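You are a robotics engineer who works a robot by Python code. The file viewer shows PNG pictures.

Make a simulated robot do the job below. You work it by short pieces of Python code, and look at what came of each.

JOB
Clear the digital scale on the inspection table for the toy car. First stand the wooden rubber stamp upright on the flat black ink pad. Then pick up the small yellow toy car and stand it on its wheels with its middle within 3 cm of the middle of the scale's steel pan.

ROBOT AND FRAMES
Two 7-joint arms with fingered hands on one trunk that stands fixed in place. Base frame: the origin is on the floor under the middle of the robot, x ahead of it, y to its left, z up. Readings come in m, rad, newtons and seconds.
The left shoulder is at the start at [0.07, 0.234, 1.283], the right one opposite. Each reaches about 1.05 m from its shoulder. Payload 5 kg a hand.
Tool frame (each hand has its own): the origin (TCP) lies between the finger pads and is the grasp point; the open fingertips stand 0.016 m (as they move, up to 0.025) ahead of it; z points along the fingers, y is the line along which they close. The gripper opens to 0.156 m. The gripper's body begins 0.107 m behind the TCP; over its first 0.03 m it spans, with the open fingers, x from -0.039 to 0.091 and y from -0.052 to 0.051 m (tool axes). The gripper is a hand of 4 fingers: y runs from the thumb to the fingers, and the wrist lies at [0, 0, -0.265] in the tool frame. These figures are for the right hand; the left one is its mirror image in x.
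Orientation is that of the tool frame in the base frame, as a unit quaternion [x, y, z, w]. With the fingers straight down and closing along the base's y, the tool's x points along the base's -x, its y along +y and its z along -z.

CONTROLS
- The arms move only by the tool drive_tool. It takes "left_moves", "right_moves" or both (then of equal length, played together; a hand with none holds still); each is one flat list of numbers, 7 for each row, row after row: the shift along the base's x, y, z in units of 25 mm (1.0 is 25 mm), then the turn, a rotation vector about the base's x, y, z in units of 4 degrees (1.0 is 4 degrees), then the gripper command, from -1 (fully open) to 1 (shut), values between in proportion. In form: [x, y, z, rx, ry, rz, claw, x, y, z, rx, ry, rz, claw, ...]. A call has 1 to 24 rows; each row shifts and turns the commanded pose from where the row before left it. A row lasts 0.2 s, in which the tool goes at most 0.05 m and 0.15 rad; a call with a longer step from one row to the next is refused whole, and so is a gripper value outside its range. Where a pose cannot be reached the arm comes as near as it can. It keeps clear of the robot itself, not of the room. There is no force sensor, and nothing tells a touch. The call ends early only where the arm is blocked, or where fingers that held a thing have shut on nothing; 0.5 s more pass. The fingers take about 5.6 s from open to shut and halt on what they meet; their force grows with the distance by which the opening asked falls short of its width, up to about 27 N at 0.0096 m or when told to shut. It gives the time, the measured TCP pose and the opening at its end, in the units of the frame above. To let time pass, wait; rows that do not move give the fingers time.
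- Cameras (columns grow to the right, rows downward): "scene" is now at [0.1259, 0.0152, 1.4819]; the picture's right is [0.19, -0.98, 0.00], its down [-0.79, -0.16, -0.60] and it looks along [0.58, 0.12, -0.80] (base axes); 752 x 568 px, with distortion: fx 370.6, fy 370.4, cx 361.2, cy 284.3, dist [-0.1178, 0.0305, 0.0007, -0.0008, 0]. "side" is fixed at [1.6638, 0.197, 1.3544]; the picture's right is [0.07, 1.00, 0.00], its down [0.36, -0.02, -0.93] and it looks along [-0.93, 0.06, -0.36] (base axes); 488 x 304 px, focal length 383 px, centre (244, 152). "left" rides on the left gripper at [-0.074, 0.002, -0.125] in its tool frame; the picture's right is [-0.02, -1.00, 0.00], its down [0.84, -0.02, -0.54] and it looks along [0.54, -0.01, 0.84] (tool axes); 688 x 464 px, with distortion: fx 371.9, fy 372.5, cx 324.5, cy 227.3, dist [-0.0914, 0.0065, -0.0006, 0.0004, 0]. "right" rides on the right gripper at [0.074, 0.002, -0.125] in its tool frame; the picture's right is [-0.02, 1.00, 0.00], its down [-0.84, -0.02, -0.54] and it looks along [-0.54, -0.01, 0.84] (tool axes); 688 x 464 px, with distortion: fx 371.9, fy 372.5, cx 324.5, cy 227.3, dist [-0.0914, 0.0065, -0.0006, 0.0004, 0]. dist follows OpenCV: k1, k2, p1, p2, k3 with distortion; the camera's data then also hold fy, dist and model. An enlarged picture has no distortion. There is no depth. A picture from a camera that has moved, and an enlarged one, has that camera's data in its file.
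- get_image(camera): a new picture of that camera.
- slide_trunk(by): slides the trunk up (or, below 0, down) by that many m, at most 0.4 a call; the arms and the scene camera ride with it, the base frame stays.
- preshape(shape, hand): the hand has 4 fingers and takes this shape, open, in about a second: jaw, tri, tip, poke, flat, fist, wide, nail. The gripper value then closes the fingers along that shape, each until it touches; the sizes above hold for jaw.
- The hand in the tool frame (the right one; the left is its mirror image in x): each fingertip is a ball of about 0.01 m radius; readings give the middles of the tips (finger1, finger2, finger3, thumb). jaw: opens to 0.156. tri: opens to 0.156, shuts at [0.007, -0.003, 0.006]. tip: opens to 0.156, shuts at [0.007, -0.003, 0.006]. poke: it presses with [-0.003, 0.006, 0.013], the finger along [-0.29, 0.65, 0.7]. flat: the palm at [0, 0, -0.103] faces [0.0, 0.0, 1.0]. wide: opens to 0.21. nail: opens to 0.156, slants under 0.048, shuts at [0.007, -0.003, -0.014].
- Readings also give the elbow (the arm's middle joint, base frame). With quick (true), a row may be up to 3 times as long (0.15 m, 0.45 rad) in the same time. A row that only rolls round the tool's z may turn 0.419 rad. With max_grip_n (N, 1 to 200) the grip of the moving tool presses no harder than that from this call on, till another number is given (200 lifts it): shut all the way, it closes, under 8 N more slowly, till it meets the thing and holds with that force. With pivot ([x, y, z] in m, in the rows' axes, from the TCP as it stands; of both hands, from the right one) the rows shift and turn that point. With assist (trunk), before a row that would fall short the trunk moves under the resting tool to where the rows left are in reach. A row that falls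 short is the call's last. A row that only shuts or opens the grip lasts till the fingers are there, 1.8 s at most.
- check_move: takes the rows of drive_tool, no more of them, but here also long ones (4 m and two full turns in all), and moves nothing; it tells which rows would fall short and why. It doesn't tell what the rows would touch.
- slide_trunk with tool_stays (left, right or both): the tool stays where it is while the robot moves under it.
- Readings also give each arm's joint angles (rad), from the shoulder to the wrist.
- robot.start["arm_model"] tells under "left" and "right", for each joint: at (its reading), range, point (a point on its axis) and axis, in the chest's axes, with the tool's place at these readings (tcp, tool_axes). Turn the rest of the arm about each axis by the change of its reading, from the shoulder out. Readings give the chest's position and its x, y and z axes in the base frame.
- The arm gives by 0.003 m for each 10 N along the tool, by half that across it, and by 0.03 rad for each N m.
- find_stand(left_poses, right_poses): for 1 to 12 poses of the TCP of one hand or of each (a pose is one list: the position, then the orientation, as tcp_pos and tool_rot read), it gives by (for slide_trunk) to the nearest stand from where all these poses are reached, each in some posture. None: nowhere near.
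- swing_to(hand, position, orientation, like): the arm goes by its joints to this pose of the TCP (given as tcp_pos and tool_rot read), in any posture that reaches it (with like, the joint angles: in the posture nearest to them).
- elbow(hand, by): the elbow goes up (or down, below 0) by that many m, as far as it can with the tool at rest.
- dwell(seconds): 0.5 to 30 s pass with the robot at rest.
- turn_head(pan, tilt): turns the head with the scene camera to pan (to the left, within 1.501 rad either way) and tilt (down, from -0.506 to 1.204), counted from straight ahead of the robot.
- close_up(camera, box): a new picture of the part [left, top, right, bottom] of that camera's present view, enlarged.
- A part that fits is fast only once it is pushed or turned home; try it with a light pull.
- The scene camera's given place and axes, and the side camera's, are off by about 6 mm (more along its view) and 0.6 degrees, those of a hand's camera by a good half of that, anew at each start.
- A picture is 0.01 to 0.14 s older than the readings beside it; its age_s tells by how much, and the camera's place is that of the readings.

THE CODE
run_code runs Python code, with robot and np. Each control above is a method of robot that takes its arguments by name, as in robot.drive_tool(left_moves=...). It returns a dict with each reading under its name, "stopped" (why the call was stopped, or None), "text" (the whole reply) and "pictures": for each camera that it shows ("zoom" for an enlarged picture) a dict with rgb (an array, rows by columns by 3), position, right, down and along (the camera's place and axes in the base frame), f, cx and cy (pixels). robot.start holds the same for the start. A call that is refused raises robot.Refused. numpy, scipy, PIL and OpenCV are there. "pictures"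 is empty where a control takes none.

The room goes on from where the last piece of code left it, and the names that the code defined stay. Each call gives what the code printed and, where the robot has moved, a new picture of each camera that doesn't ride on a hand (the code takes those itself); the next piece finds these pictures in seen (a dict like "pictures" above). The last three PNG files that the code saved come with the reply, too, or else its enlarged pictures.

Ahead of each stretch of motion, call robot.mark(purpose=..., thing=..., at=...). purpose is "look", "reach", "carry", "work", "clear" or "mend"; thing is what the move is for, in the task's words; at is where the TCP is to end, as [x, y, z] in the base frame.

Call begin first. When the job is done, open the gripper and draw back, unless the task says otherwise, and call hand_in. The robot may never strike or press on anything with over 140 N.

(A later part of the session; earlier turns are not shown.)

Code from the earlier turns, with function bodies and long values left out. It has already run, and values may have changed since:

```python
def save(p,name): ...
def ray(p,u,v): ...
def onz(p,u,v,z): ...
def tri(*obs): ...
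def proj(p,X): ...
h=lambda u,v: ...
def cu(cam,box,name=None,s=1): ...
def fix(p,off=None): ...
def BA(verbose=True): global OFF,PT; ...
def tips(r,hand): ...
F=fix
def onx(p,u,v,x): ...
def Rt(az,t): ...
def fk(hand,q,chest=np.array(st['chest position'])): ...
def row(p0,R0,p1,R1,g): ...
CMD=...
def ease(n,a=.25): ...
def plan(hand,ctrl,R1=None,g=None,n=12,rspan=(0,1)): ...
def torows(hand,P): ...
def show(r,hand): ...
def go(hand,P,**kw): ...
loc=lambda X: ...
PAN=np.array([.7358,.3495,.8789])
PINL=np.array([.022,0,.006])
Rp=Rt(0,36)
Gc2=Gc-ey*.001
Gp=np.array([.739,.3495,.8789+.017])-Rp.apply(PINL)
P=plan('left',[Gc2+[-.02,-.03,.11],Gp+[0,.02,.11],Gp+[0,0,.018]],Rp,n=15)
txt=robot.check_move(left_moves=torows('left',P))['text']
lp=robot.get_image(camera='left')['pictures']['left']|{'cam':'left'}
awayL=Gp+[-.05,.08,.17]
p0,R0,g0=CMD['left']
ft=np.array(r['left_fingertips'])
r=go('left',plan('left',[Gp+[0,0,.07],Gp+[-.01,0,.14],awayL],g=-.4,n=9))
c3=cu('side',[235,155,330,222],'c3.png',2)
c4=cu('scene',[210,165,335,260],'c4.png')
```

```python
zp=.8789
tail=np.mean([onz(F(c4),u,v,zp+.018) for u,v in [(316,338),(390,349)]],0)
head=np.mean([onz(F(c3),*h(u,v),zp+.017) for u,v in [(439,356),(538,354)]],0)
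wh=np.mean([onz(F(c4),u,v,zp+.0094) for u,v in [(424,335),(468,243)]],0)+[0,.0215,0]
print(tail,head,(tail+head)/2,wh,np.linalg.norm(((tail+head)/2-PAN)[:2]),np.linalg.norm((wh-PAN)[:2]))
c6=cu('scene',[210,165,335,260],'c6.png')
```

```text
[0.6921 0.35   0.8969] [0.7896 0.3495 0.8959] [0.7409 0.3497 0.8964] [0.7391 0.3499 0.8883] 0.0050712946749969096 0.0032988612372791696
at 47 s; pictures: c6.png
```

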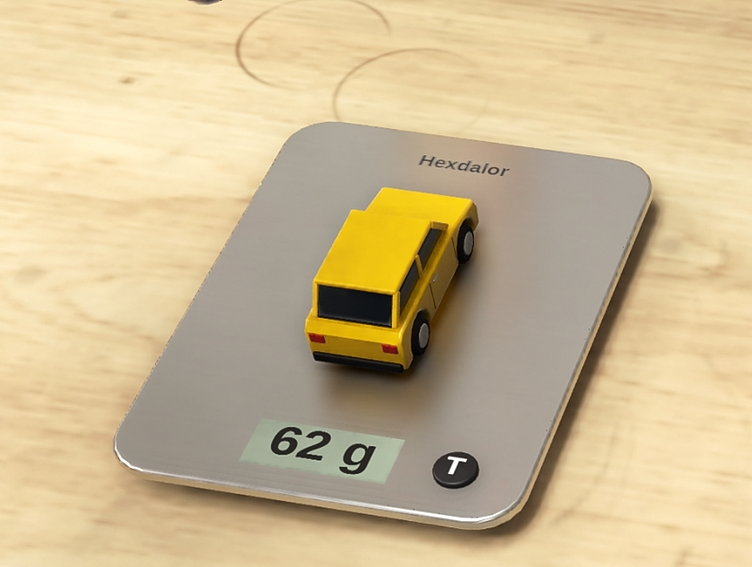

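Request:
hand_in()

```text
Handed in.
```

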